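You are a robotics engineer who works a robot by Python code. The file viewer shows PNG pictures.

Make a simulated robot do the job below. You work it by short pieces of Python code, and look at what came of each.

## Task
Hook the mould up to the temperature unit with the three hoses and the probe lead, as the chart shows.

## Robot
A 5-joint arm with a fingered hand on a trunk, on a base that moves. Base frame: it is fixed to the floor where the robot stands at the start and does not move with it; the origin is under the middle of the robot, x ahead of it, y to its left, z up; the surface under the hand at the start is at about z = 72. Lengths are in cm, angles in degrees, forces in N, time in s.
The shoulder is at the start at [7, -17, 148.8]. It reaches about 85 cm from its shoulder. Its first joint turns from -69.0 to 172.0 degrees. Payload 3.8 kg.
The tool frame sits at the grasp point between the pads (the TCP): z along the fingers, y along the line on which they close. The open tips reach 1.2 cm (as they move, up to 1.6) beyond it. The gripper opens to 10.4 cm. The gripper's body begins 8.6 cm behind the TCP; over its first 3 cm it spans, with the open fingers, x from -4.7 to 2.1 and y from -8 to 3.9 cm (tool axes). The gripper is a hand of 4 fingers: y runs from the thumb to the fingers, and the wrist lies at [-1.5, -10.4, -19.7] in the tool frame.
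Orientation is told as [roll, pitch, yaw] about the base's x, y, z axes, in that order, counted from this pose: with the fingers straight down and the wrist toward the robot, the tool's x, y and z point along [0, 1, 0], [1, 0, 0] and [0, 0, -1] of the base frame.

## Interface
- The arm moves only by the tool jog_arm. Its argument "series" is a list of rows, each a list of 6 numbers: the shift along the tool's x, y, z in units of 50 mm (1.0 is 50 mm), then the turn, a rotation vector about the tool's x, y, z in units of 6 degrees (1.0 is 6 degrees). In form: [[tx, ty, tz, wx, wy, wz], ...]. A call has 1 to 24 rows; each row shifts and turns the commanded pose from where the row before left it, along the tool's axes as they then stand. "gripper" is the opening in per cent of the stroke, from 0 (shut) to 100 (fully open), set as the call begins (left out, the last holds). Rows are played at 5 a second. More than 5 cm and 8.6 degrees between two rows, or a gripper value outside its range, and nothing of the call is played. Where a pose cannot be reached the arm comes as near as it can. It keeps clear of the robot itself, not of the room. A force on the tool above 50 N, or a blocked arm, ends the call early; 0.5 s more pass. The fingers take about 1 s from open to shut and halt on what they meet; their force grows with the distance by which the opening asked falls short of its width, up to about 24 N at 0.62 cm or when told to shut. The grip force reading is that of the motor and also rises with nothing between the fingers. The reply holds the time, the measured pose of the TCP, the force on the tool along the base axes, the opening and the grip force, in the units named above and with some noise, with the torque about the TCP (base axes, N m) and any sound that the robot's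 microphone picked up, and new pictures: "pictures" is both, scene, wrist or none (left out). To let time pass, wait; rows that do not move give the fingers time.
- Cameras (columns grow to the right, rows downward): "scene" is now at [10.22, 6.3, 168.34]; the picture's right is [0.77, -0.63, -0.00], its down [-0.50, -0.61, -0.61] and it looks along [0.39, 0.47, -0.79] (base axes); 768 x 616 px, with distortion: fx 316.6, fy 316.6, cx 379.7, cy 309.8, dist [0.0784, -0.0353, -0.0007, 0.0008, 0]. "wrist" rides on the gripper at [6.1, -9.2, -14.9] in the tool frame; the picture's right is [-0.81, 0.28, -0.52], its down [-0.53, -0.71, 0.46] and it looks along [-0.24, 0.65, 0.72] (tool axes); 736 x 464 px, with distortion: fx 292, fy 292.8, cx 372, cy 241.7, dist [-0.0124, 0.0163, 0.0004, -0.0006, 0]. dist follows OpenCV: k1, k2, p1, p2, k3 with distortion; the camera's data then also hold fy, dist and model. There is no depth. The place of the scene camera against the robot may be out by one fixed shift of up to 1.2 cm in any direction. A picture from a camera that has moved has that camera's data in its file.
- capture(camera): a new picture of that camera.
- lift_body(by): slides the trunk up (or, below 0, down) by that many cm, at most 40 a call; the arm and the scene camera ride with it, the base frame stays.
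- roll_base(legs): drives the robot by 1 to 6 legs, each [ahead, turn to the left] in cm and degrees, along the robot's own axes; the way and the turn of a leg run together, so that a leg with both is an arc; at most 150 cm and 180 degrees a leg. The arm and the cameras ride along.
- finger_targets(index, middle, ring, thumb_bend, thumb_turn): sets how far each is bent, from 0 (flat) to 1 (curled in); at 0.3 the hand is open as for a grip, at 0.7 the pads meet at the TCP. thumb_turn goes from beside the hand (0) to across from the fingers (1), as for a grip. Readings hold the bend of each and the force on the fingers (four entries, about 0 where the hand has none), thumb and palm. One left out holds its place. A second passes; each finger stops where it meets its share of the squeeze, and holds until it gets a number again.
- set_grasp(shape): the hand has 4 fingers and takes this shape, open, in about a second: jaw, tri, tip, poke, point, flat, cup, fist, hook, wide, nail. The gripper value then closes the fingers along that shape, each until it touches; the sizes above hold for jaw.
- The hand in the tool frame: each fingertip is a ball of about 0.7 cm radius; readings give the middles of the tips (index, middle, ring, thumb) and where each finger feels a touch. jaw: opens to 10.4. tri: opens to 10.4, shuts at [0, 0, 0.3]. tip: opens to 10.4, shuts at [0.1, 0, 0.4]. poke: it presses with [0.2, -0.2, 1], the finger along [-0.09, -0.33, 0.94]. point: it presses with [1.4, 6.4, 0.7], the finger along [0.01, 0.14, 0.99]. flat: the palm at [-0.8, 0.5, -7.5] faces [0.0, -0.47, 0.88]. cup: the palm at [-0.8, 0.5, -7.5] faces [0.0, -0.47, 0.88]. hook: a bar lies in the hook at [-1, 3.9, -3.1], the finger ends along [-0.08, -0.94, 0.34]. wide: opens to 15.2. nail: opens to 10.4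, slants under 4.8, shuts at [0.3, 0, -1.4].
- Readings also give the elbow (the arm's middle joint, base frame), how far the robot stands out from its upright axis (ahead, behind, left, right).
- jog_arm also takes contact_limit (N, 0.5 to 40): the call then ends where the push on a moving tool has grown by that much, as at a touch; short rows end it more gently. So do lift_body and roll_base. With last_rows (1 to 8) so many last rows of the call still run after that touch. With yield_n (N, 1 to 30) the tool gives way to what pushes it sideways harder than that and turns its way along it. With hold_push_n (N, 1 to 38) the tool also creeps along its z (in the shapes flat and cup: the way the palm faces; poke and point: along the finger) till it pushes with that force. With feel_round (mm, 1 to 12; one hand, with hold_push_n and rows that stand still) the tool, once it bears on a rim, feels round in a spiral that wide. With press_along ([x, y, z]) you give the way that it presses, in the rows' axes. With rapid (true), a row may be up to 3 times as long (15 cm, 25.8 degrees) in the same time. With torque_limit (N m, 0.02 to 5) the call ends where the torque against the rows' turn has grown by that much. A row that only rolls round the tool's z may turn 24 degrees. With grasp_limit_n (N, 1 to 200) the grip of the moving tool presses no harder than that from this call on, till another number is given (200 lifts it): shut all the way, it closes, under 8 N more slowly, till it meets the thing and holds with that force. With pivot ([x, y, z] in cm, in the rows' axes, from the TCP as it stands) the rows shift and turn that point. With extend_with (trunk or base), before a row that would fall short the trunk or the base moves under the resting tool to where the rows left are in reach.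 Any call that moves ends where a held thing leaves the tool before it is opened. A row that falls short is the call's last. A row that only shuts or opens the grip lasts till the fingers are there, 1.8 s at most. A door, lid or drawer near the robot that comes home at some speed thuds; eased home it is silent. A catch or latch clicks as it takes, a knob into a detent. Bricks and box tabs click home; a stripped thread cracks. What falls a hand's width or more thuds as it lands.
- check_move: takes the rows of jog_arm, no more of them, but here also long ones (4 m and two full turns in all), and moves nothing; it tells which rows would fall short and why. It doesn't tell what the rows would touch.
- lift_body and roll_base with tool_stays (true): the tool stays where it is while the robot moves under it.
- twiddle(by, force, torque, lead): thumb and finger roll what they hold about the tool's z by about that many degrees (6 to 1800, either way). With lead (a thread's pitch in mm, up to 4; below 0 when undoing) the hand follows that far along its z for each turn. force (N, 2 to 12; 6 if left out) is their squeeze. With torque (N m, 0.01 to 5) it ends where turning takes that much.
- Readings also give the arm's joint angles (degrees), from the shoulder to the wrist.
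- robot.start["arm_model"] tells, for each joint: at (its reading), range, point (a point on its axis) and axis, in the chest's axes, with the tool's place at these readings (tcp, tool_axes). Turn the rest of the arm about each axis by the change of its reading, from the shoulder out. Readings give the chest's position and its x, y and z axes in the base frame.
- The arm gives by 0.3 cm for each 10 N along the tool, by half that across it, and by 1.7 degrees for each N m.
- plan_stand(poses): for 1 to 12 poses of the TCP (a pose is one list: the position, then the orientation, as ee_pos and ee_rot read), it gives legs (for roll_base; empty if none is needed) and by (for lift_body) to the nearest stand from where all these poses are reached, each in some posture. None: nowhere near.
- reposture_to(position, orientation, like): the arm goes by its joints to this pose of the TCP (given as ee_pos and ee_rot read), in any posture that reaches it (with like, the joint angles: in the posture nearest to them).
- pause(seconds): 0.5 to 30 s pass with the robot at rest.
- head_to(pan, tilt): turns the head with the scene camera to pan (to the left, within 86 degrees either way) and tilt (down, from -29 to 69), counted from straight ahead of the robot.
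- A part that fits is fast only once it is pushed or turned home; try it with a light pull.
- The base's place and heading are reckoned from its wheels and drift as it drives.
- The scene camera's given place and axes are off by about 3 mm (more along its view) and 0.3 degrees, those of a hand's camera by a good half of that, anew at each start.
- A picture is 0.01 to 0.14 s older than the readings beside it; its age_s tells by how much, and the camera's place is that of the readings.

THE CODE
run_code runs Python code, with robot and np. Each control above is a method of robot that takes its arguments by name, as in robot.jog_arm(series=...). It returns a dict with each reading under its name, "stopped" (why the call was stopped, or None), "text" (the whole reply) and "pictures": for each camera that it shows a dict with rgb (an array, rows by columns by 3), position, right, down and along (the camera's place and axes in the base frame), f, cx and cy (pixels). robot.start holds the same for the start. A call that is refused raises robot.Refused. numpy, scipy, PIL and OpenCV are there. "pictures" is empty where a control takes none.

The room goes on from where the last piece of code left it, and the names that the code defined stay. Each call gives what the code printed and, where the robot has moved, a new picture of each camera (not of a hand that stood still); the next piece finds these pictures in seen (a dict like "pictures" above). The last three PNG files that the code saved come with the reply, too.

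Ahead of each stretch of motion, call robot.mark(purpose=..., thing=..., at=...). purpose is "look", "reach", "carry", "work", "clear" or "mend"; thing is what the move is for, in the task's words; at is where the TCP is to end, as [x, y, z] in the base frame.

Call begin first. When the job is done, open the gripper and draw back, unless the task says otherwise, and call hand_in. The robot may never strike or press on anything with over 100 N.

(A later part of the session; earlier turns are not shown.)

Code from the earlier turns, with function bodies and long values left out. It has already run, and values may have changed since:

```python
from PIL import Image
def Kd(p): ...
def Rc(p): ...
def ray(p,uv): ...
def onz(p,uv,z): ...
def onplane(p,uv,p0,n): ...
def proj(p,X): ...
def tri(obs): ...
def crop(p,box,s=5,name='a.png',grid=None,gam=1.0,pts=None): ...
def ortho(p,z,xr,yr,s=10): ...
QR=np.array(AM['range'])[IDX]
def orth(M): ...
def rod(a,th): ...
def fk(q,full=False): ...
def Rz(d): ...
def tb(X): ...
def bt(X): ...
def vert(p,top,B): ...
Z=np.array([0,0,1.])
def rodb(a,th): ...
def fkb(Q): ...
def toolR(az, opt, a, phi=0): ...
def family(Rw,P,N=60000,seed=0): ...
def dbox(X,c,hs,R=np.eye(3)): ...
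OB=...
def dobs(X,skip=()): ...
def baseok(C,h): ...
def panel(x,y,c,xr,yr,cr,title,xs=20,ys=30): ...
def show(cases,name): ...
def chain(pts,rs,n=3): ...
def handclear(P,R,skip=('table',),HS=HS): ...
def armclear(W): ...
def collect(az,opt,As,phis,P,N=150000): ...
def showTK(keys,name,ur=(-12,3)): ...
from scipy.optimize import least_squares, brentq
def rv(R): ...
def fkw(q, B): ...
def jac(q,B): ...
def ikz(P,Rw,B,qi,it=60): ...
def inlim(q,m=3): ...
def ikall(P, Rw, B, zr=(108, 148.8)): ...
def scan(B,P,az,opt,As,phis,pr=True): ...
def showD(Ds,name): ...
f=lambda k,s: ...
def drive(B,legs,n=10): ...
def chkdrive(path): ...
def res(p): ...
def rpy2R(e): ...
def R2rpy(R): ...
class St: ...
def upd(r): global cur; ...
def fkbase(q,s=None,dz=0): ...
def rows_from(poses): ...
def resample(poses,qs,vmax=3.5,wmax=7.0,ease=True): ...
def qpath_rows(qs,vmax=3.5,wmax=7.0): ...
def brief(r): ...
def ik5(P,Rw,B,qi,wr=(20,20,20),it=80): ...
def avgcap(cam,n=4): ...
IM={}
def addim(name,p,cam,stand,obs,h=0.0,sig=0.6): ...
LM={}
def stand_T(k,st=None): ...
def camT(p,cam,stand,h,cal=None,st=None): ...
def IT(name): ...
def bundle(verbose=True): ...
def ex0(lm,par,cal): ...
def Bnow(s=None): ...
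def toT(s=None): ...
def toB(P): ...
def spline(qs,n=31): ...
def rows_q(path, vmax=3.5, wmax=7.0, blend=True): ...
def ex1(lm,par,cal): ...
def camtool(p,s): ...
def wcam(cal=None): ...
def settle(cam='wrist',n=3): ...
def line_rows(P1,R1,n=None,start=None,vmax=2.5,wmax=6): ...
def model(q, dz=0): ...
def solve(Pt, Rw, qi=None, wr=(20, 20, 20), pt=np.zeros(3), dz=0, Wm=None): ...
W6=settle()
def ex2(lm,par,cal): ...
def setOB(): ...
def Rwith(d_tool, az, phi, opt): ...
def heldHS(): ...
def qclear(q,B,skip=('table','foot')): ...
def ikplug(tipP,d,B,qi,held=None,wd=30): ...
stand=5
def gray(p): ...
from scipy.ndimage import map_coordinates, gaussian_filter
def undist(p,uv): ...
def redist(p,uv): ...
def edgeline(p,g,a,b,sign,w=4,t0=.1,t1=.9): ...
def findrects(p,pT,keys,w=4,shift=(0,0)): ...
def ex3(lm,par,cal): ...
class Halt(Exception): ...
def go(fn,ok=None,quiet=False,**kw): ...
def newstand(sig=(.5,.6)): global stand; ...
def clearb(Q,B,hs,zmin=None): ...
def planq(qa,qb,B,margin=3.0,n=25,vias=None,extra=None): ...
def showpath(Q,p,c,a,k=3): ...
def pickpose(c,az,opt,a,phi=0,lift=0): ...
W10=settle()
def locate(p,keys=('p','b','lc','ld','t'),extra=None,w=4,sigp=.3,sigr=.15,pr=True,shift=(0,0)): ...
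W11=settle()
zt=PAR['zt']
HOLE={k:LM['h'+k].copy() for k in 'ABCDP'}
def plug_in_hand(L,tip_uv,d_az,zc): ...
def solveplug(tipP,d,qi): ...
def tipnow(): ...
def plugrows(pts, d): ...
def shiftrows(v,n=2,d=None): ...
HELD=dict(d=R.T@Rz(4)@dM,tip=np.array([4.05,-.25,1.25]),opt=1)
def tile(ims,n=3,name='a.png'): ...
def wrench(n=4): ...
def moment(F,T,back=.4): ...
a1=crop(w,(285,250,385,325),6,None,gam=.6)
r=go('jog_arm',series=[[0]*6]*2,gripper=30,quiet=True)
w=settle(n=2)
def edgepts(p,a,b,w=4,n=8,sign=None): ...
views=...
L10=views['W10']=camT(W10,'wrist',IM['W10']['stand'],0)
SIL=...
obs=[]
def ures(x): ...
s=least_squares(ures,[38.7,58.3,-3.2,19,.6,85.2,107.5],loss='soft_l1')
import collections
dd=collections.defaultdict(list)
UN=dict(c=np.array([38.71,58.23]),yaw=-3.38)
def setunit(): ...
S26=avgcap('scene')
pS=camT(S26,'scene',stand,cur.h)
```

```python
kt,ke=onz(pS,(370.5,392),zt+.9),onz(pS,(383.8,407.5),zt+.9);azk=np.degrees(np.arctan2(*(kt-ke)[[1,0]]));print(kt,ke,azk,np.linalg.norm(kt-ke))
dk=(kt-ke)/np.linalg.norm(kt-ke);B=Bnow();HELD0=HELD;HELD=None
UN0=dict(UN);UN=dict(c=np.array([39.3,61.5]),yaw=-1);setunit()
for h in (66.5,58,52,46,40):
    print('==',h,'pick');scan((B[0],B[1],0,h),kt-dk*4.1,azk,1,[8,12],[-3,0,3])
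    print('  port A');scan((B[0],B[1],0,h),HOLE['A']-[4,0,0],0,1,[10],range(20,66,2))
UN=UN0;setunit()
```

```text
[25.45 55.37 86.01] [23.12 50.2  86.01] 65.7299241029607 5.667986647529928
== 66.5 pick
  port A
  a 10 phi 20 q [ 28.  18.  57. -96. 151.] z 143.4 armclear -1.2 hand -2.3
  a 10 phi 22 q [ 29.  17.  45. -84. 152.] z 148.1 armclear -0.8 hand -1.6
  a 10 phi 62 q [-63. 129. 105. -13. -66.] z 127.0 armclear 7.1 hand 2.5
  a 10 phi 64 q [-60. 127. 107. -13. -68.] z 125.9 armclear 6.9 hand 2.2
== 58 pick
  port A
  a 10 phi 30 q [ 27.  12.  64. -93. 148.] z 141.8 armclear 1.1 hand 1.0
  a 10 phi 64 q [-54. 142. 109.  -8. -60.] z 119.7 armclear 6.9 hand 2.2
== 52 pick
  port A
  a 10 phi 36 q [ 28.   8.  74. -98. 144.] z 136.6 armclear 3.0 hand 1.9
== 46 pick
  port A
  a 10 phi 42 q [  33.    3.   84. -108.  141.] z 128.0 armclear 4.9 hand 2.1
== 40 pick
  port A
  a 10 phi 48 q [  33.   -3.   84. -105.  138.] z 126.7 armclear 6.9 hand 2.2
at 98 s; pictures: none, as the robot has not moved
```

```python
def collect(az,opt,As,phis,P,N=100000,j7=(-165,165),umax=3,umin=-32,cl0=1,zmin=112):
    out=[]
    for k,(a,ph) in enumerate([(a,ph) for a in As for ph in phis]):
        Rw=toolR(az,opt,a,ph)
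        Q,C,h,W,e=family(Rw,np.array(P,float)-.45*Rw[:,2],N,k)
        ok=(C[:,0]<umax)&(C[:,0]>umin)&(np.hypot(C[:,0]-20.7,C[:,1]-85.5)>36)&(np.hypot(C[:,0]-20.7,C[:,1]+30)>35)&(C[:,2]<148)&(C[:,2]>zmin)&(abs(h)<130)&(Q[:,1]>-8)&(Q[:,0]>-60)&(Q[:,1]<140)&(Q[:,2]>25)&(Q[:,2]<135)&(Q[:,4]>j7[0])&(Q[:,4]<j7[1])
        Q,C,h,W=Q[ok],C[ok],h[ok],W[ok]
        if len(Q)==0: continue
        cl=armclear(W);ok=cl>cl0
        out.append(np.c_[C,h,Q,cl,np.full(len(Q),a),np.full(len(Q),ph)][ok])
    return np.vstack(out) if out else np.zeros((0,12))
def showD(Ds,name,edges=(-10,-19)):
    cols=[]
    for k,D in Ds:
        D=D[np.random.default_rng(0).permutation(len(D))]
        cols.append(np.vstack([panel(X[:,1],X[:,3],X[:,2],(100,-30),(-40,130),(110,149),k+t) for X,t in ((D[(D[:,0]>edges[0])],' u>%d'%edges[0]),(D[(D[:,0]<=edges[0])&(D[:,0]>edges[1])],' mid'),(D[D[:,0]<=edges[1]],' u<%d'%edges[1]))]))
    Image.fromarray(np.hstack(cols)).save(name)
UN=dict(c=np.array([39.3,61.5]),yaw=-1);setunit()
Dp=collect(azk,1,[7,10,13],[-3,0,3],kt-dk*4.1)
DA=collect(0,1,[10],np.arange(36,62,2),HOLE['A']-[3.5,0,0],j7=(0,165),cl0=2.5)
UN=UN0;setunit()
showD([('pick',Dp),('A',DA)],'a.png',(-14,-23))
for h in (75,85,95,105): print(h);scan((B[0],B[1],0,h),kt-dk*4.1,azk,1,[8,12],[0,3])
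```

```text
75
85
  a 8 phi 0 q [ -19.   38.  120. -110.  122.] z 132.2 armclear 5.3 hand 1.0
  a 8 phi 3 q [ -20.   35.  113. -101.  122.] z 136.4 armclear 5.0 hand 0.3
  a 12 phi 0 q [ -22.   40.  124. -109.  126.] z 130.8 armclear 6.6 hand 1.7
  a 12 phi 3 q [ -23.   38.  118. -101.  127.] z 134.6 armclear 6.4 hand 1.2
95
  a 8 phi 0 q [-28.  36. 102. -91. 135.] z 142.6 armclear 5.3 hand 1.0
  a 8 phi 3 q [-27.  34.  95. -83. 134.] z 146.2 armclear 5.0 hand 0.3
  a 12 phi 0 q [-32.  39. 109. -92. 140.] z 140.1 armclear 6.6 hand 1.7
  a 12 phi 3 q [-31.  37. 102. -84. 139.] z 143.4 armclear 6.4 hand 1.2
105
  a 12 phi 0 q [-37.  36.  94. -78. 150.] z 147.0 armclear 6.6 hand 1.7
at 98 s; pictures: a.png
```

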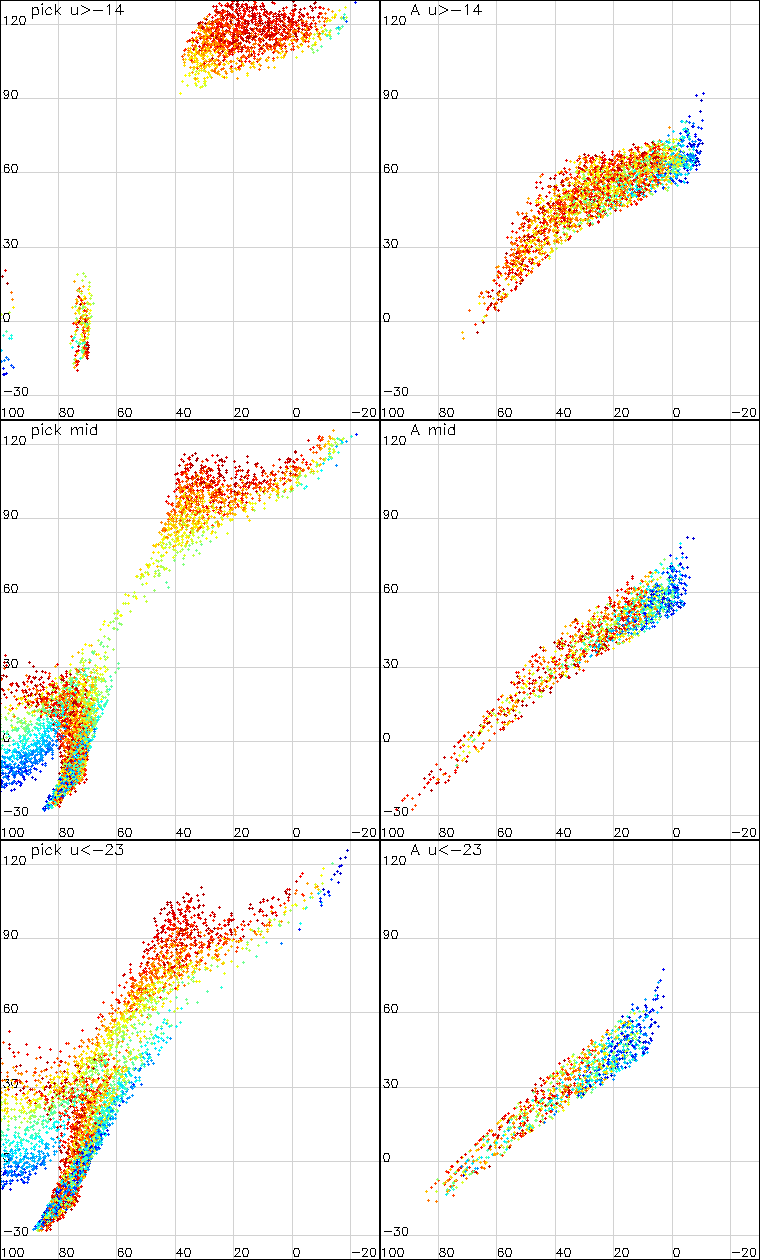

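```python
FS=np.array(sum([chain([(x,-.8,-4.8),(x,-.6,-2.4),(x,1.2,-2.2),(x,2.9,-6.5)],[.7,.9,1.0,1.2]) for x in (1.1,-.9,-2.8)],[])+chain([(0,-2,-2.5),(1.2,-3.8,-5),(0,-3.4,-9.5)],[.8,1.2,1.8])
 +chain([(0.4,0.8,-9),(0.2,-5,-13.5)],[1.9,2.2])+chain([(-3,0.8,-9),(-2.8,-5,-13.5)],[1.7,2.2])+chain([(-1.5,-7.15,-15.3),(-1.5,-10.4,-19.7)],[4,4.5],2)+[np.array([6.1,-9.2,-14.9,1.8])])
KN=np.array([-.9,.8,-2.2])
OB['plugD']=(np.array([35,39.7,89]),np.array([5,1,1.4]),np.eye(3))
B=Bnow();res=[]
def pushsolve(z,K,qi,B=B):
    B2=np.array([B[0],B[1],z,B[3]])
    def f(q):
        p,R,W,ax=fkw(q,B2);k=p+R@KN;X=FS[:,:3]@R.T+p;d=(k-W[3]);d/=np.linalg.norm(d)
        cl=dobs(X,('unit','foot'))-FS[:,3];far=FS[:,2]<-4;cu=(dbox(X,*OB['unit'])-FS[:,3])[far]
        return np.r_[5*(k-K),6*(d-[0,1,0]),2*(R[:,2]-[0,1,0]),2*np.clip(2-cl,0,None),np.clip(1.5-cu,0,None),2*max(0,3-armclear(W[None])[0]),(q-cur.q)*.004]
    s=least_squares(f,np.clip(qi,QR[:,0]+8,QR[:,1]-8),bounds=(QR[:,0]+[6,18,20,6,6],QR[:,1]-8));return s.x,s.cost
for z in (146,138,130,122):
    best=[]
    for qi in ([10,20,80,-30,90],[-30,60,100,-20,0],[-50,100,100,-20,-90],[0,30,90,-40,150],[-30,50,100,20,60]):
        q,c=pushsolve(z,np.array([33,57.4,95.]),np.array(qi,float));best.append((c,q))
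    best.sort(key=lambda t:t[0]);seen_=[]
    for c,q in best:
        if any(np.abs(q-x).max()<3 for x in seen_): continue
        seen_.append(q);p,R,W,ax=fkw(q,[B[0],B[1],z,B[3]]);k=p+R@KN;d=k-W[3]
        print(z,round(c,1),q.round(),'knuckle',k.round(1),'wrist->k',d.round(1),'z',R[:,2],'x',R[:,0],'J6 lever %.1f'%(np.cross(d,[0,1,0])@ax[3]),'arm',armclear(W[None])[0].round(1))
```

```text
146 2.8 [ -3.  24.  57.  30. 105.] knuckle [33.  57.4 95. ] wrist->k [ 7.2 19.4 -2. ] z [-0.21  0.96 -0.18] x [-0.09  0.17  0.98] J6 lever 4.6 arm 2.9
146 2568.5 [-60. 120. 106.  -1. -25.] knuckle [ 32.6  51.1 107.8] wrist->k [  0.6   9.3 -18.6] z [ 0.45  0.66 -0.59] x [ 0.57 -0.73 -0.38] J6 lever -2.7 arm 19.8
138 2.1 [-12.  33.  81.  13. 115.] knuckle [33.  57.4 95. ] wrist->k [ 5.8 19.8 -2.7] z [-0.28  0.94 -0.19] x [-0.06  0.18  0.98] J6 lever 5.3 arm 2.9
138 646.7 [-60. 128. 105.  -2. -30.] knuckle [ 32.6  54.4 101.4] wrist->k [  1.    9.1 -18.7] z [ 0.39  0.73 -0.56] x [ 0.73 -0.62 -0.29] J6 lever -5.0 arm 13.1
130 1.6 [-18.  46.  97.   3. 146.] knuckle [33.  57.4 95. ] wrist->k [ 4.4 20.1 -3. ] z [-0.34  0.94 -0.02] x [0.26 0.12 0.96] J6 lever 5.2 arm 2.9
130 1.6 [-18.  46.  97.   4. 141.] knuckle [33.  57.4 95. ] wrist->k [ 4.2 20.2 -2.9] z [-0.36  0.93 -0.07] x [0.17 0.14 0.98] J6 lever 5.0 arm 2.8
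130 3.0 [ -18.   43.   99.    0. -166.] knuckle [33.  57.4 95. ] wrist->k [ 5.9 19.8 -2.6] z [-0.    0.93  0.36] x [ 0.87 -0.17  0.45] J6 lever 5.8 arm 2.9
130 20.0 [-60. 133. 108. -14. -53.] knuckle [33.  57.3 95.1] wrist->k [  3.8  10.3 -17.7] z [ 0.26  0.86 -0.43] x [ 0.96 -0.29  0.01] J6 lever -5.1 arm 7.8
122 6.6 [-25.  71. 117. -25. 164.] knuckle [33.  57.3 95.1] wrist->k [ 5.4 18.6 -7.7] z [-0.3   0.91 -0.28] x [0.21 0.35 0.91] J6 lever 8.2 arm 2.0
122 6.7 [-25.  72. 117. -25. 160.] knuckle [33.  57.3 95.1] wrist->k [ 5.3 18.5 -7.9] z [-0.31  0.89 -0.33] x [0.13 0.38 0.91] J6 lever 8.1 arm 2.0
122 7.0 [-37.  98. 111.  -3. -99.] knuckle [33.  57.3 95.1] wrist->k [  0.7  17.4 -11.4] z [-0.02  1.   -0.01] x [1.   0.02 0.04] J6 lever 1.8 arm 4.2
122 7.7 [-24.  68. 118. -18. -68.] knuckle [32.9 57.3 95.1] wrist->k [ 6.1 18.8 -6.6] z [0.64 0.76 0.1 ] x [ 0.59 -0.41 -0.7 ] J6 lever 8.5 arm 1.9
122 8.2 [-25.  70. 118. -17. -49.] knuckle [32.9 57.3 95.1] wrist->k [ 5.8 18.7 -7.2] z [ 0.72  0.7  -0.05] x [ 0.33 -0.4  -0.86] J6 lever 8.3 arm 1.9
at 98 s; pictures: none, as the robot has not moved
```

```python
HELD=None;B=Bnow()
Kpre=np.array([32.8,53.3,93.8])
qpre,c_=pushsolve(B[2],Kpre,np.array([-3,24,57,30,105.]));qtouch,_=pushsolve(B[2],Kpre+[0,4.3,0],qpre);qend,_=pushsolve(B[2],Kpre+[0,9,0],qtouch)
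for q in (qpre,qtouch,qend):
    p,R,W,ax=fkw(q,B);X=FS[:,:3]@R.T+p;print(q.round(),p+R@KN,R[:,2],'wrist',W[3],'elbow',W[2],(dobs(X,('unit','foot'))-FS[:,3]).min().round(1),armclear(W[None])[0].round(1))
P,R=toT();qup,e1,e2=solve(P+[-1,0,3],R);print(qup,e2)
Q,p,c,a=planq(qup,qpre,B,margin=2.5,n=31);showpath(Q,p,c,a)
```

```text
[-9. 27. 60. 31. 99.] [32.79 53.3  93.83] [-0.22  0.93 -0.3 ] wrist [26.2  33.78 96.88] elbow [ 11.11  18.2  115.37] 1.9 4.0
[ -3.  23.  57.  26. 111.] [32.79 57.6  93.82] [-0.2   0.97 -0.16] wrist [25.2  38.41 96.66] elbow [ 10.36  21.72 114.37] 2.4 2.9
[  3.  19.  50.  28. 135.] [32.74 61.33 93.8 ] [-0.1   0.98  0.14] wrist [24.21 42.42 95.61] elbow [  9.78  25.94 113.86] 3.4 3.0
[   8.6    27.98   76.27 -113.4   153.58] [-1.04 -0.73  0.28]
    [   9.   28.   76. -113.  154.] [35.9 39.6 93.2] hand 1.5 arm 4.6
    [  8.  27.  75. -99. 148.] [36.8 43.7 90.4] hand -0.5 arm 4.3
    [  6.  25.  74. -85. 143.] [37.3 47.8 88.6] hand 1.2 arm 4.5
    [  5.  24.  73. -70. 137.] [37.6 51.4 87.6] hand 0.5 arm 5.3
    [  3.  24.  72. -55. 132.] [37.5 54.1 87.2] hand -0.1 arm 6.9
    [  0.  24.  70. -41. 126.] [37.2 55.5 87.1] hand -0.4 arm 9.0
    [ -2.  25.  68. -26. 121.] [36.6 55.9 87.1] hand -0.2 arm 7.0
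    [ -5.  25.  66. -12. 115.] [35.7 55.7 87.6] hand 0.4 arm 5.3
    [ -7.  26.  63.   2. 110.] [34.6 55.6 88.9] hand 1.3 arm 4.1
    [ -8.  26.  61.  16. 104.] [33.1 55.5 91. ] hand 1.2 arm 3.8
    [-9. 27. 60. 31. 99.] [31.3 55.3 93.9] hand 1.5 arm 4.0
at 98 s; pictures: none, as the robot has not moved
```

```python
def planq(qa,qb,B,margin=3.0,n=25,vias=None,extra=None,hs=None,amargin=3,zmin=None):
    hs=heldHS() if hs is None else hs;ts=np.linspace(0,1,n);qa=np.array(qa,float);qb=np.array(qb,float)
    bas=np.stack([np.sin(np.pi*ts),np.sin(2*np.pi*ts),np.sin(3*np.pi*ts)],1);lin=qa+(qb-qa)*ts[:,None]
    p0,_,c0,a0=clearb(np.array([qa,qb]),B,hs)
    def f(x,wc):
        Q=lin+bas@(x.reshape(3,5)*10);p,R,c,a=clearb(Q,B,hs)
        d=np.r_[0,np.cumsum(np.linalg.norm(np.diff(p,axis=0),axis=1))]
        need=np.minimum(margin,np.minimum(c0[0]+.5*d,c0[1]+.5*(d[-1]-d)))
        e=[np.diff(Q,axis=0).ravel()*.15,np.diff(p,axis=0).ravel()*.7,wc*np.clip(need-c,0,None),wc*.6*np.clip(min(amargin,a0.min())-a,0,None),np.clip(QR[:,0]+4-Q,0,None).ravel(),np.clip(Q-QR[:,1]+4,0,None).ravel()]
        if zmin is not None: e.append(wc*np.clip(np.minimum(zmin,np.minimum(p0[0,2]+.7*d,p0[1,2]+.7*(d[-1]-d)))-p[:,2],0,None))
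        if extra: e.append(np.ravel(extra(Q,p,R)))
        return np.concatenate(e)
    x=np.zeros(15)+1e-3
    if vias is not None: x[:5]=(np.array(vias)-(qa+qb)/2)/10
    for wc in (1,5): x=least_squares(f,x,args=(wc,),diff_step=None,x_scale=1.0,max_nfev=80).x
    Q=lin+bas@(x.reshape(3,5)*10);p,R,c,a=clearb(Q,B,hs)
    return Q,p,c,a
def possolve(K,pt,qi,B,w=(1,1,1,1,3)):
    s=least_squares(lambda q:np.r_[20*(fkw(q,B)[0]+fkw(q,B)[1]@pt-K),.05*(q-qi)*w],qi);return s.x
qtouch=np.array([-3,23,57,26,111.]);qtouch=possolve(np.array([32.8,57.6,93.8]),KN,qtouch,B)
qpre=possolve(np.array([32.5,52.8,94.2]),KN,qtouch,B);qend=possolve(np.array([32.8,63,93.8]),KN,qtouch,B)
for q in (qpre,qtouch,qend):
    p,R,W,ax=fkw(q,B);X=FS[:,:3]@R.T+p;print(q.round(),p+R@KN,R[:,2],'wrist',W[3],(dobs(X,('unit','foot'))-FS[:,3]).min().round(1),armclear(W[None])[0].round(1))
Q,p,c,a=planq(qup,qpre,B,margin=2.5,n=31,zmin=94,vias=[-8,27,90,-45,130]);showpath(Q,p,c,a)
```

```text
[-10.  27.  60.  31. 111.] [32.5 52.8 94.2] [-0.25  0.95 -0.18] wrist [26.04 33.19 96.91] 1.9 4.4
[ -3.  23.  57.  26. 111.] [32.8 57.6 93.8] [-0.2   0.97 -0.15] wrist [25.19 38.43 96.66] 2.4 2.9
[  4.  19.  53.  21. 111.] [32.8 63.  93.8] [-0.15  0.98 -0.13] wrist [24.36 44.24 97.04] 4.0 4.4
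    [   9.   28.   76. -113.  154.] [35.9 39.6 93.2] hand 1.5 arm 4.6
    [   1.   30.   88. -107.  148.] [36.2 40.3 94.1] hand 2.1 arm 7.7
    [ -6.  32.  97. -97. 143.] [35.8 41.9 94.7] hand 2.6 arm 10.6
    [-12.  33. 102. -83. 140.] [35.3 44.2 94.8] hand 2.6 arm 12.9
    [-17.  34. 101. -66. 137.] [34.7 46.7 94.4] hand 2.5 arm 13.7
    [-19.  35.  98. -48. 133.] [34.1 48.9 94.1] hand 2.5 arm 12.3
    [-20.  35.  94. -31. 129.] [33.5 50.6 94. ] hand 2.6 arm 10.5
    [-20.  35.  88. -15. 125.] [33.  51.8 94.2] hand 2.8 arm 8.7
    [-18.  33.  80.  -0. 120.] [32.7 53.  94.3] hand 3.0 arm 7.1
    [-14.  30.  71.  15. 115.] [32.2 54.  94.5] hand 2.9 arm 6.0
    [-10.  27.  60.  31. 111.] [31.1 54.8 94.7] hand 1.9 arm 4.4
at 98 s; pictures: none, as the robot has not moved
```

```python
def runq(path,vmax=3.5,wmax=7.5,check=True,**kw):
    rows,qq=rows_q(np.array(path),vmax,wmax);print('rows',len(rows))
    if check and len(rows)<=24:
        t=robot.check_move(series=rows)['text'].split('\n')[0]
        if 'every row' not in t: raise Halt(t)
    k=int(np.ceil(len(rows)/24));m=int(np.ceil(len(rows)/k))
    for i in range(0,len(rows),m):
        r=go('jog_arm',series=rows[i:i+m],quiet=True,**kw);kw.pop('gripper',None)
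    brief(r);print('q err',cur.q-qq[-1]);return r
robot.mark(purpose="reach",thing="temperature unit's side, which blocks port A",at=toB(p[-1]).round(1).tolist())
path=np.vstack([np.linspace(cur.q,qup,5)[:-1],Q])
runq(path,3,8)
r=go('set_grasp',shape='fist')
W27=settle();S27=avgcap('scene');print(toT()[0])
crop(S27,(300,280,520,440),6,'a.png',gam=.7);crop(W27,(0,0,736,464),2,'b.png',gam=.6)
```

```text
rows 18
stopped None; time_s 102.3; ee_pos [17.09, 59.93, 94.66]; ee_rot [79.4, 0.8, 28.6]; force [-0.6, -0.6, 0.9]; torque [0.02, 0.01, 0.01]
finger_gap 3.32; gripper_force 0.1; finger forces [0.1, 0.0, 0.0, 0.0, 0.0, 0.0]
fingertips [[0.83, 2.19, 0.33], [-0.85, 2.33, 0.46], [-2.51, -0.71, -5.61], [0.04, -2.45, 0.29]]
joint angles [-10.6, 26.9, 0.0, 61.2, 0.0, 30.6, 111.0]; chest position [-25.91, 19.91, 145.74]; 
  >> joints allow a turn about the tool's z of: [0.0, -10.0]
q err [-0.52 -0.26  0.8  -0.56 -0.04]
[set_grasp] stopped None; time_s 103.9; ee_pos [17.06, 59.85, 94.75]; ee_rot [79.4, 0.8, 28.6]; force [-0.1, -0.1, 0.6]; torque [0.0, 0.01, -0.03]
finger_gap 0.0; gripper_force 0.0; finger forces [0.0, 0.1, 0.0, 0.1, 0.1, 0.0]
fingertips [[0.58, -0.63, -5.36], [-0.97, -0.77, -5.38], [-2.47, -0.99, -5.8], [2.1, 2.15, -1.98]]
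joint angles [-10.6, 27.0, 0.0, 61.2, 0.0, 30.7, 111.1]; chest position [-25.92, 19.98, 146.01]; 
[30.9  54.95 94.88]
at 104 s; pictures: scene, wrist, a.png, b.png
```

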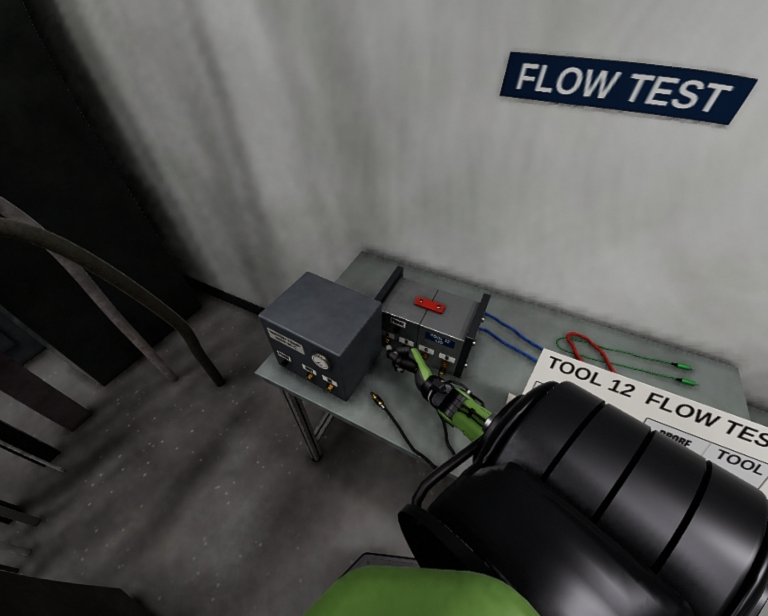

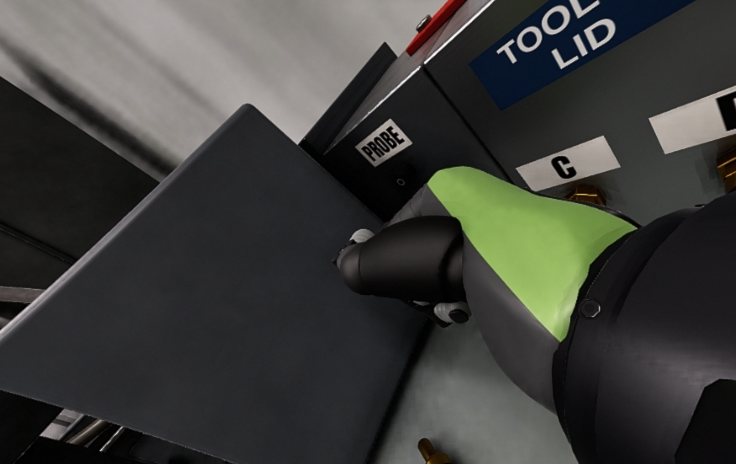

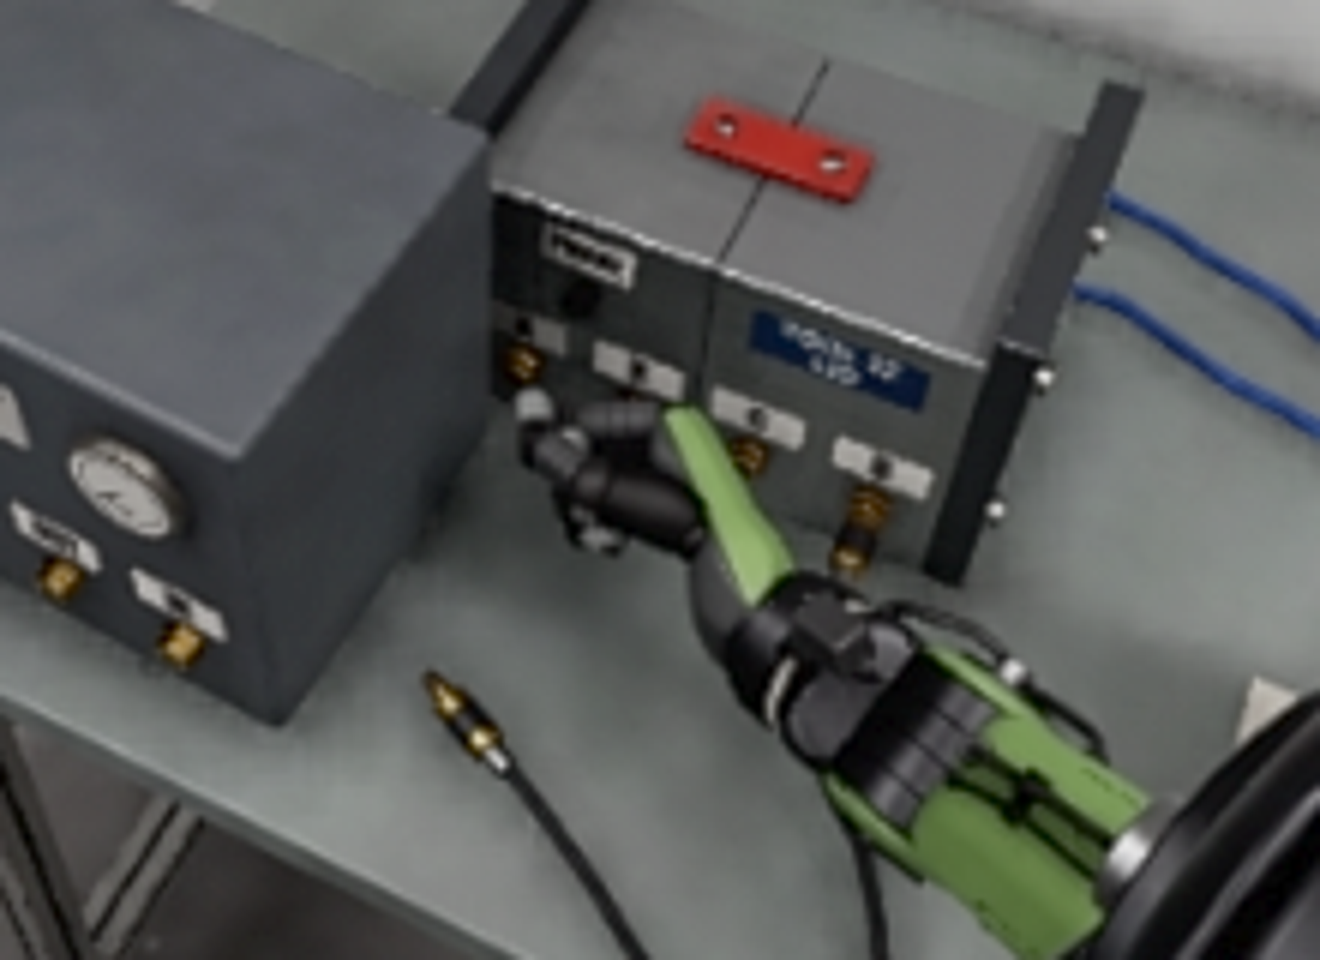

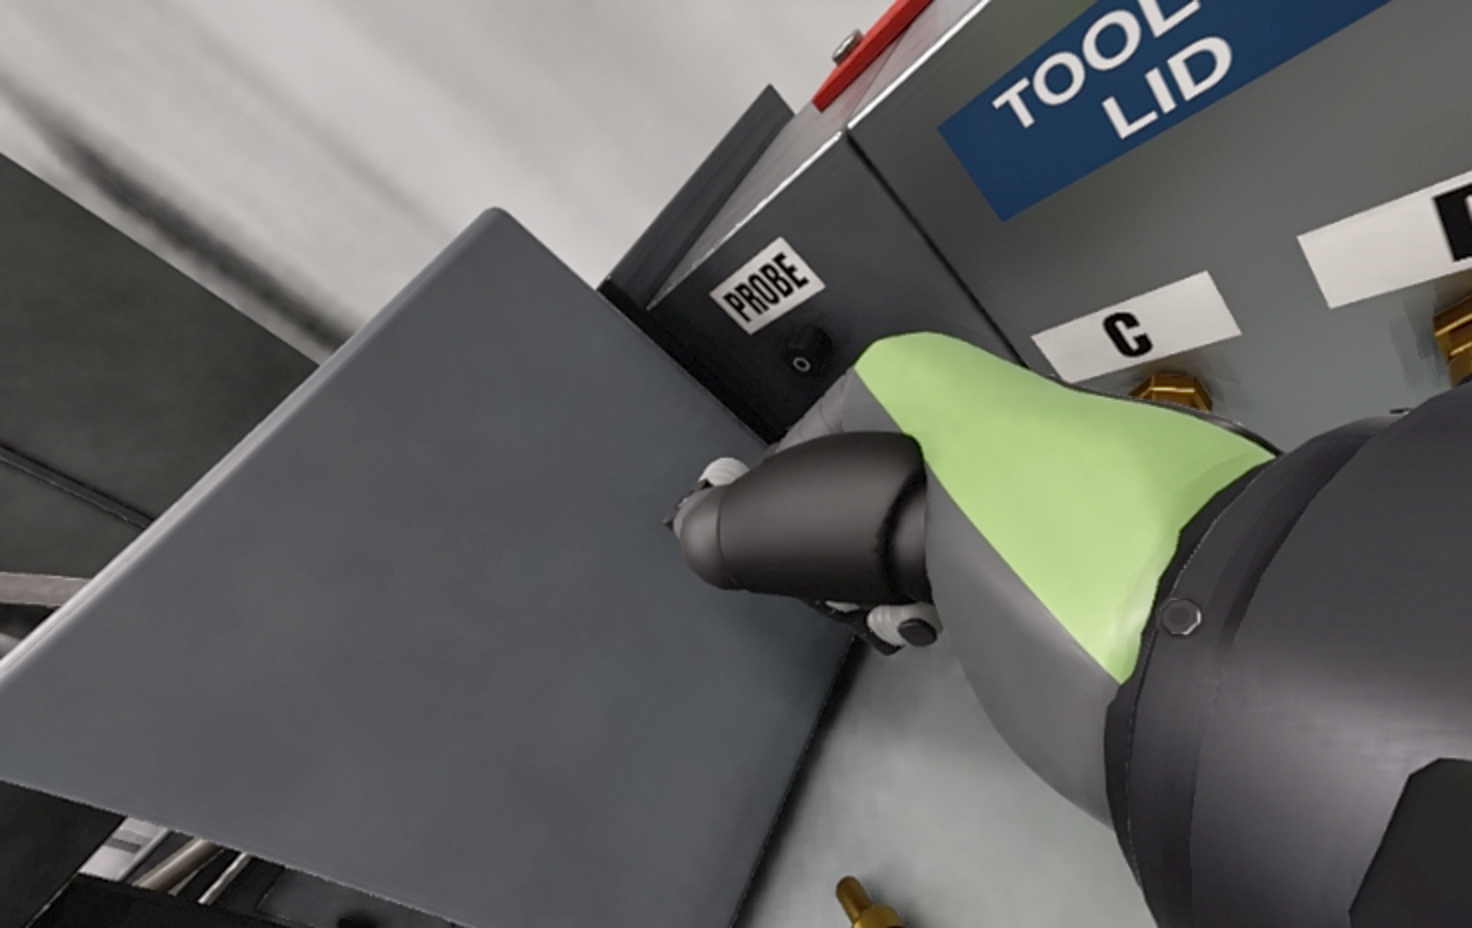

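```python
def kpath(v,n):
    B=Bnow();p,R=fkw(cur.q,B)[:2];k=p+R@KN;qs=[cur.q]
    for i in range(1,n+1): qs.append(possolve(k+np.array(v)*i/n,KN,qs[-1],B))
    return rows_from([fkbase(q) for q in qs])
robot.mark(purpose="work",thing="temperature unit: ease it 3 cm to the left to free port A",at=toB(toT()[0]+[0,8,0]).round(1).tolist())
r=go('jog_arm',series=kpath([.4,6.5,-.6],10),contact_limit=6,ok='force')
w=settle();print(toT()[0],tb(cur.F))
```

```text
[jog_arm] stopped stopped in row 9: the force on the tool changed by as much as was asked; the commanded pose now lies on the row's line, as far along as the tool got; time_s 106.6; ee_pos [16.73, 64.29, 94.16]; ee_rot [81.4, 4.4, 24.7]; force [2.2, -6.2, 0.0]; torque [0.1, 0.04, -0.18]
finger_gap 9.59; gripper_force 0.0; finger forces [0.0, 0.0, 0.0, 0.1, 6.1, 0.1]
fingertips [[0.68, -0.59, -5.85], [-1.02, -0.74, -5.7], [-2.45, -0.92, -6.34], [2.01, 1.9, -2.2]]
joint angles [-3.4, 22.8, 0.0, 56.2, 0.0, 27.2, 111.2]; chest position [-25.88, 19.76, 145.85]; 
  >> touch: [-, -, -, [2.28, 2.62, -1.6]]
  >> joints allow a turn about the tool's z of: [0.0, 0.0]
  >> stopped in row 9: the force on the tool changed by as much as was asked; the commanded pose now lies on the row's line, as far along as the tool got
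[31.63 59.23 94.04] [ 0.67 -6.54  0.  ]
at 107 s; pictures: scene, wrist
```

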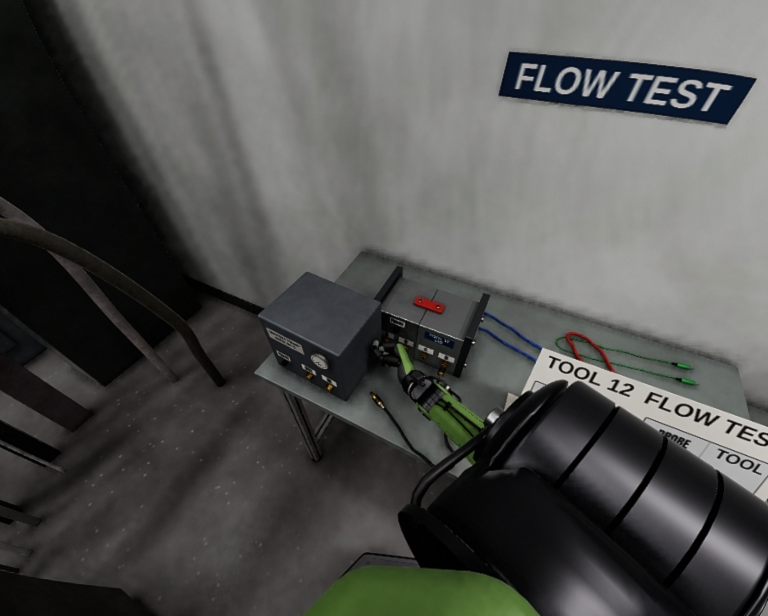

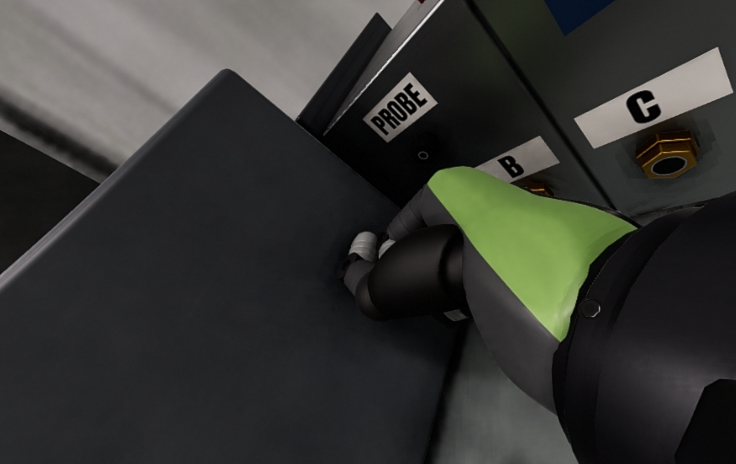

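```python
Pc=toT()[0]
r=go('jog_arm',series=kpath([0,3.5,0],10)+[[0]*6]*2,contact_limit=29,ok='force')
w=settle();print(toT()[0]-Pc,tb(cur.F));S28=avgcap('scene');pS=camT(S28,'scene',stand,cur.h)
crop(S28,(245,255,425,410),7,'a.png',gam=.7,pts=proj(pS,[LM[k] for k in('uTFR','uTFL','uTBL','uTBR','uBFR','bIN','bOUT','s1','bA')]))
```

```text
[jog_arm] stopped stopped in row 5: the force on the tool changed by as much as was asked; the commanded pose now lies on the row's line, as far along as the tool got; time_s 108.2; ee_pos [18.15, 64.64, 92.86]; ee_rot [82.1, 4.9, 22.7]; force [3.0, -20.5, 1.1]; torque [0.4, 0.07, -0.6]
finger_gap 9.59; gripper_force 0.1; finger forces [0.0, 0.0, 0.0, 0.0, 20.0, 0.0]
fingertips [[0.68, -0.59, -5.85], [-1.02, -0.74, -5.7], [-2.45, -0.92, -6.34], [1.85, 2.0, -2.13]]
joint angles [1.0, 21.9, 0.0, 47.4, 0.0, 31.3, 111.3]; chest position [-25.86, 19.29, 145.88]; 
  >> touch: [-, -, -, [2.23, 2.45, -1.48]]
  >> joints allow a turn about the tool's z of: [0.0, -10.0]
  >> stopped in row 5: the force on the tool changed by as much as was asked; the commanded pose now lies on the row's line, as far along as the tool got
[ 1.32  0.13 -1.05] [ -1.94 -20.63   1.1 ]
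at 108 s; pictures: scene, wrist, a.png
```

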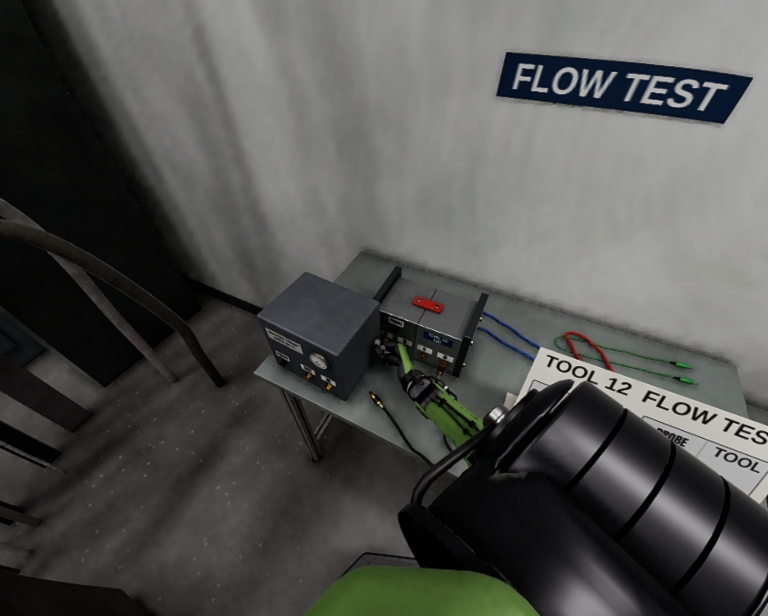

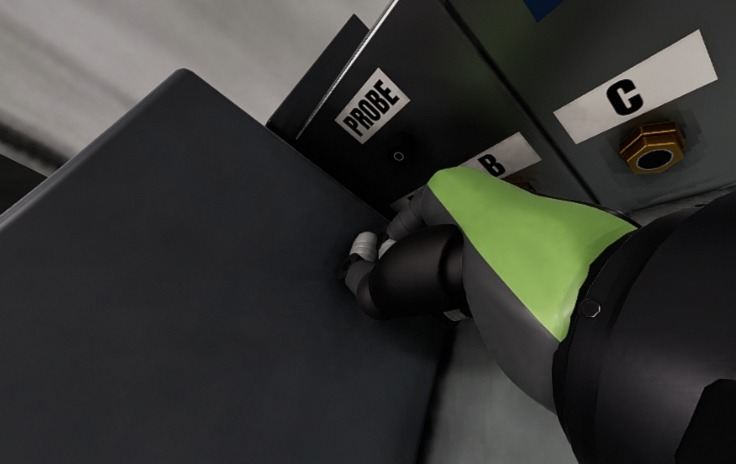

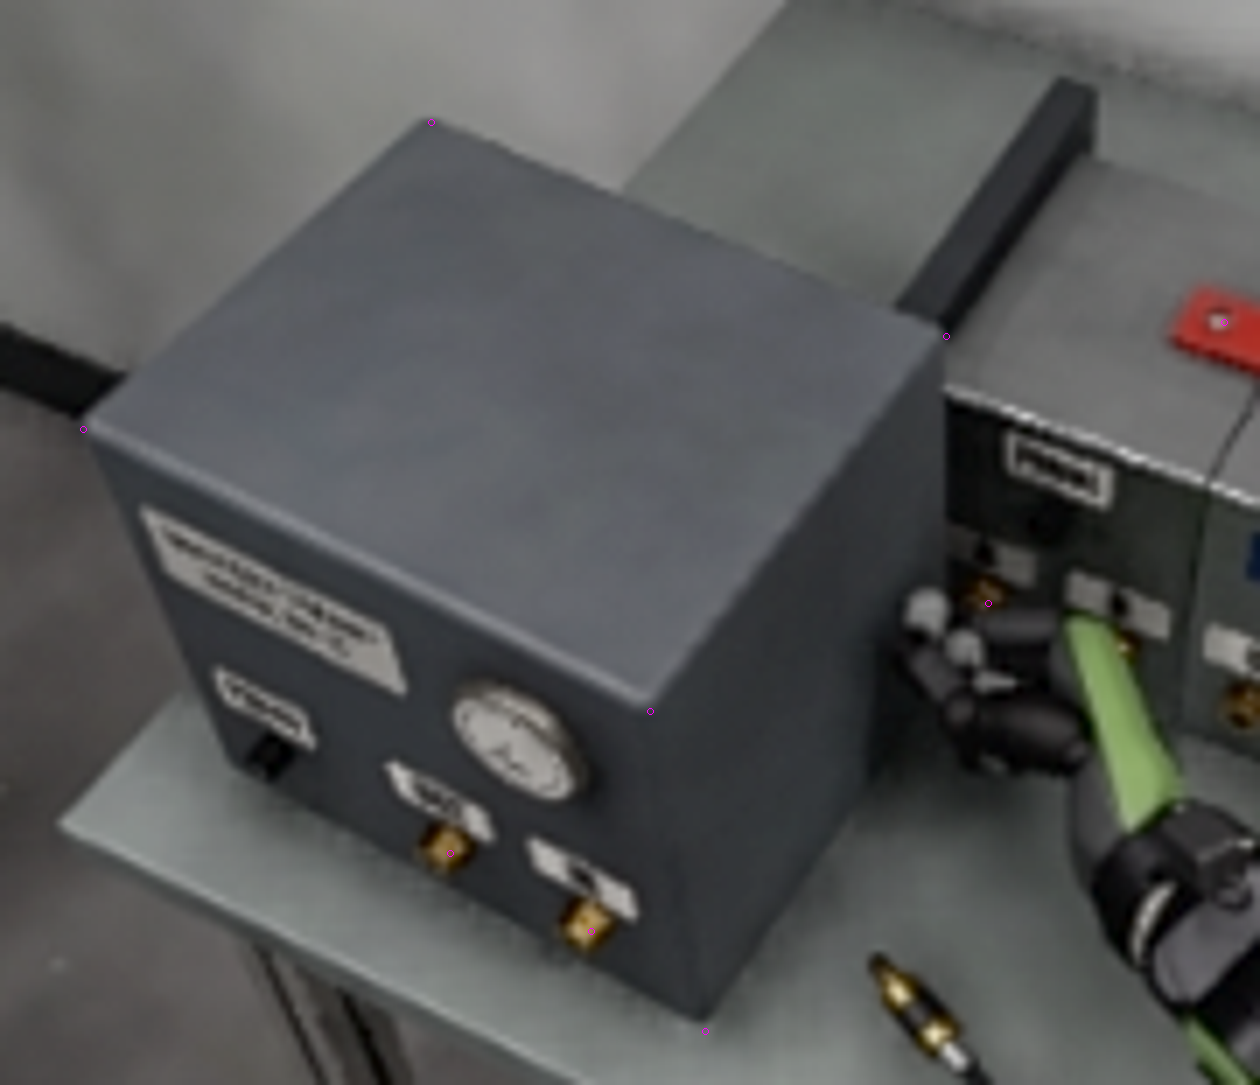

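```python
for i in range(5):
    r=go('jog_arm',series=kpath([-.25,.5,.2],2)+[[0]*6]*2,quiet=True)
    w=settle(n=1);F=tb(r['mean force']);print(toT()[0]-Pc,F,r['finger forces'],r.get('touch'),r['torque'])
    if -F[1]>40: break
S28=avgcap('scene');pS=camT(S28,'scene',stand,cur.h)
crop(S28,(245,255,425,410),7,'a.png',gam=.7,pts=proj(pS,[LM[k] for k in('uTFR','uTFL','uTBL','uTBR','uBFR','bIN','bOUT','s1','bA')]))
```

```text
[ 1.13  0.28 -1.04] [  2.08 -23.2   -0.24] [0.1, 0.0, 0.0, 0.1, 24.0, 0.1] [None, None, None, [2.11, 2.42, -1.63]] [0.46, 0.18, -0.66]
[ 1.19  0.36 -1.01] [  4.81 -29.53  -1.75] [0.0, 0.0, 0.0, 0.0, 31.1, 0.0] [None, None, None, [1.98, 2.18, -1.76]] [0.57, 0.28, -0.74]
[ 1.21  0.57 -1.02] [  4.44 -37.33  -1.66] [0.1, 0.0, 0.0, 0.1, 40.3, 0.1] [None, None, None, [1.87, 2.01, -1.75]] [0.69, 0.3, -0.87]
[ 1.2   0.35 -0.88] [  6.38 -45.11  -1.72] [0.0, 0.0, 0.0, 0.0, 48.3, 0.0] [None, None, None, [1.68, 1.99, -1.78]] [0.74, 0.32, -0.99]
at 113 s; pictures: scene, wrist, a.png
```

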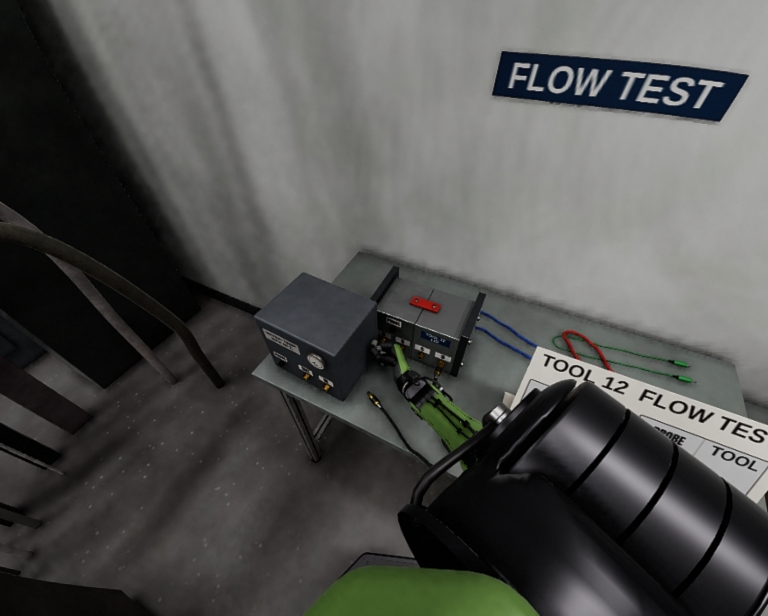

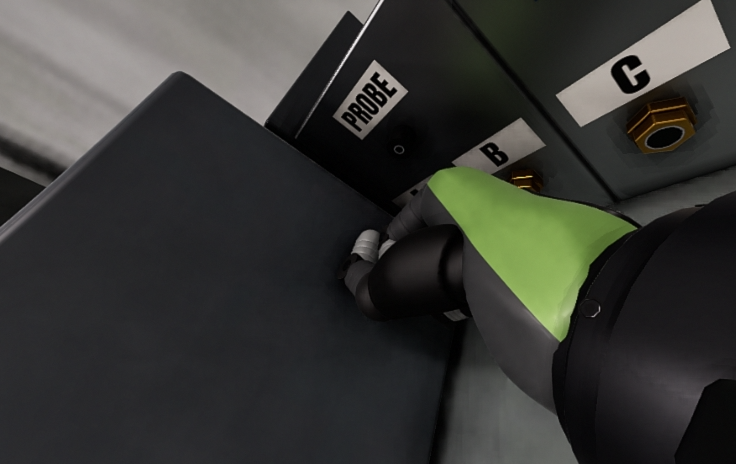

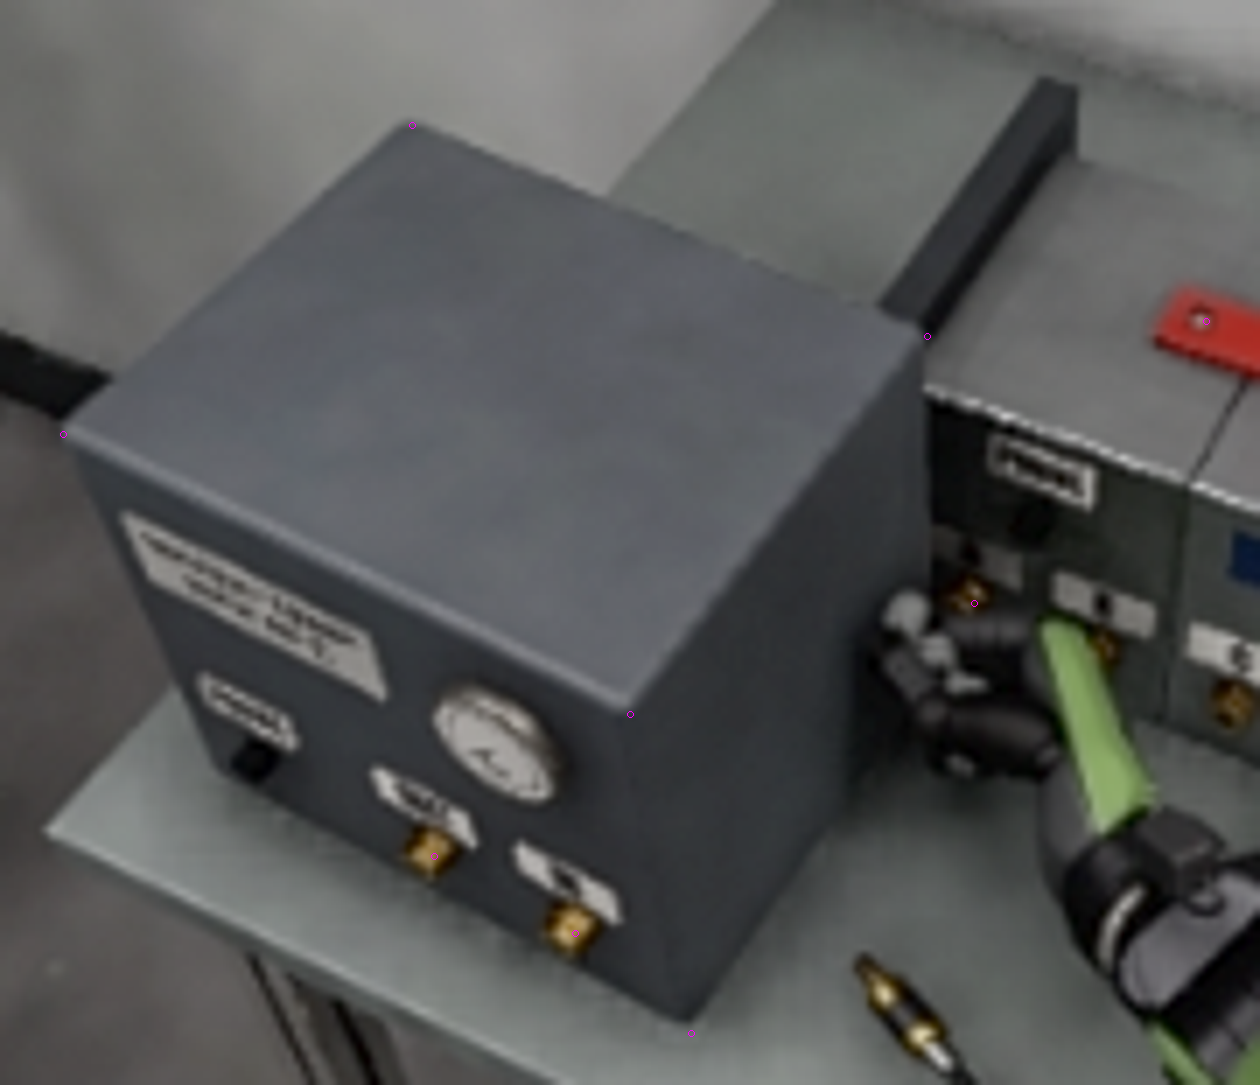

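```python
robot.mark(purpose="reach",thing="temperature unit's upper rear corner",at=toB(np.array([33.5,57,103.5])).round(1).tolist())
go('jog_arm',series=kpath([.6,-3.8,0],4),quiet=True);w=settle(n=1);print(toT()[0],cur.q,cur.F)
TH_=np.array([2.1,2.4,-1.6]);B=Bnow();P,R=toT();print('thumb',P+R@TH_)
def pushsolve2(K,qi,B):
    def f(q):
        p,R,W,ax=fkw(q,B);k=p+R@TH_;X=FS[:,:3]@R.T+p;d=(k-W[3]);d/=np.linalg.norm(d)
        cl=dobs(X,('unit','foot'))-FS[:,3]
        return np.r_[5*(k-K),4*(d-[0,.95,.3]),2*(R[:,2]-[0,1,0]),2*np.clip(1.8-cl,0,None),2*max(0,2.5-armclear(W[None])[0]),(q-qi)*[.004,.004,.004,.004,.03]]
    s=least_squares(f,qi);return s.x
qh=pushsolve2(np.array([36.3,56.3,105.]),cur.q,B);p,R,W,ax=fkw(qh,B);print(qh,p,R[:,2],R[:,0],p+R@TH_-W[3],W[3])
Q,p,c,a=planq(cur.q,qh,B,margin=1.2,hs=FS,n=13);showpath(Q,p,c,a)
```

```text
[31.93 58.24 94.13] [ -3.7  23.5  53.8  31.6 111.9] [ 2.1 -5.4 -1.1]
thumb [34.66 57.45 96.28]
[ -4.75  29.74  58.04  43.67 127.07] [ 33.3   57.24 103.27] [-0.33  0.93  0.15] [ 0.09 -0.13  0.99] [ 6.41 20.79  5.73] [29.87 35.51 99.27]
    [ -4.  24.  54.  32. 112.] [31.7 58.  94.1] hand 1.1 arm 2.3
    [ -4.  25.  55.  35. 116.] [32.1 57.8 96.4] hand 1.5 arm 2.5
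    [ -5.  27.  56.  38. 119.] [32.5 57.6 98.7] hand 1.7 arm 2.9
    [ -5.  28.  57.  41. 123.] [ 32.9  57.4 101. ] hand 1.6 arm 3.5
    [ -5.  30.  58.  44. 127.] [ 33.3  57.2 103.3] hand 1.5 arm 4.4
at 114 s; pictures: scene, wrist
```

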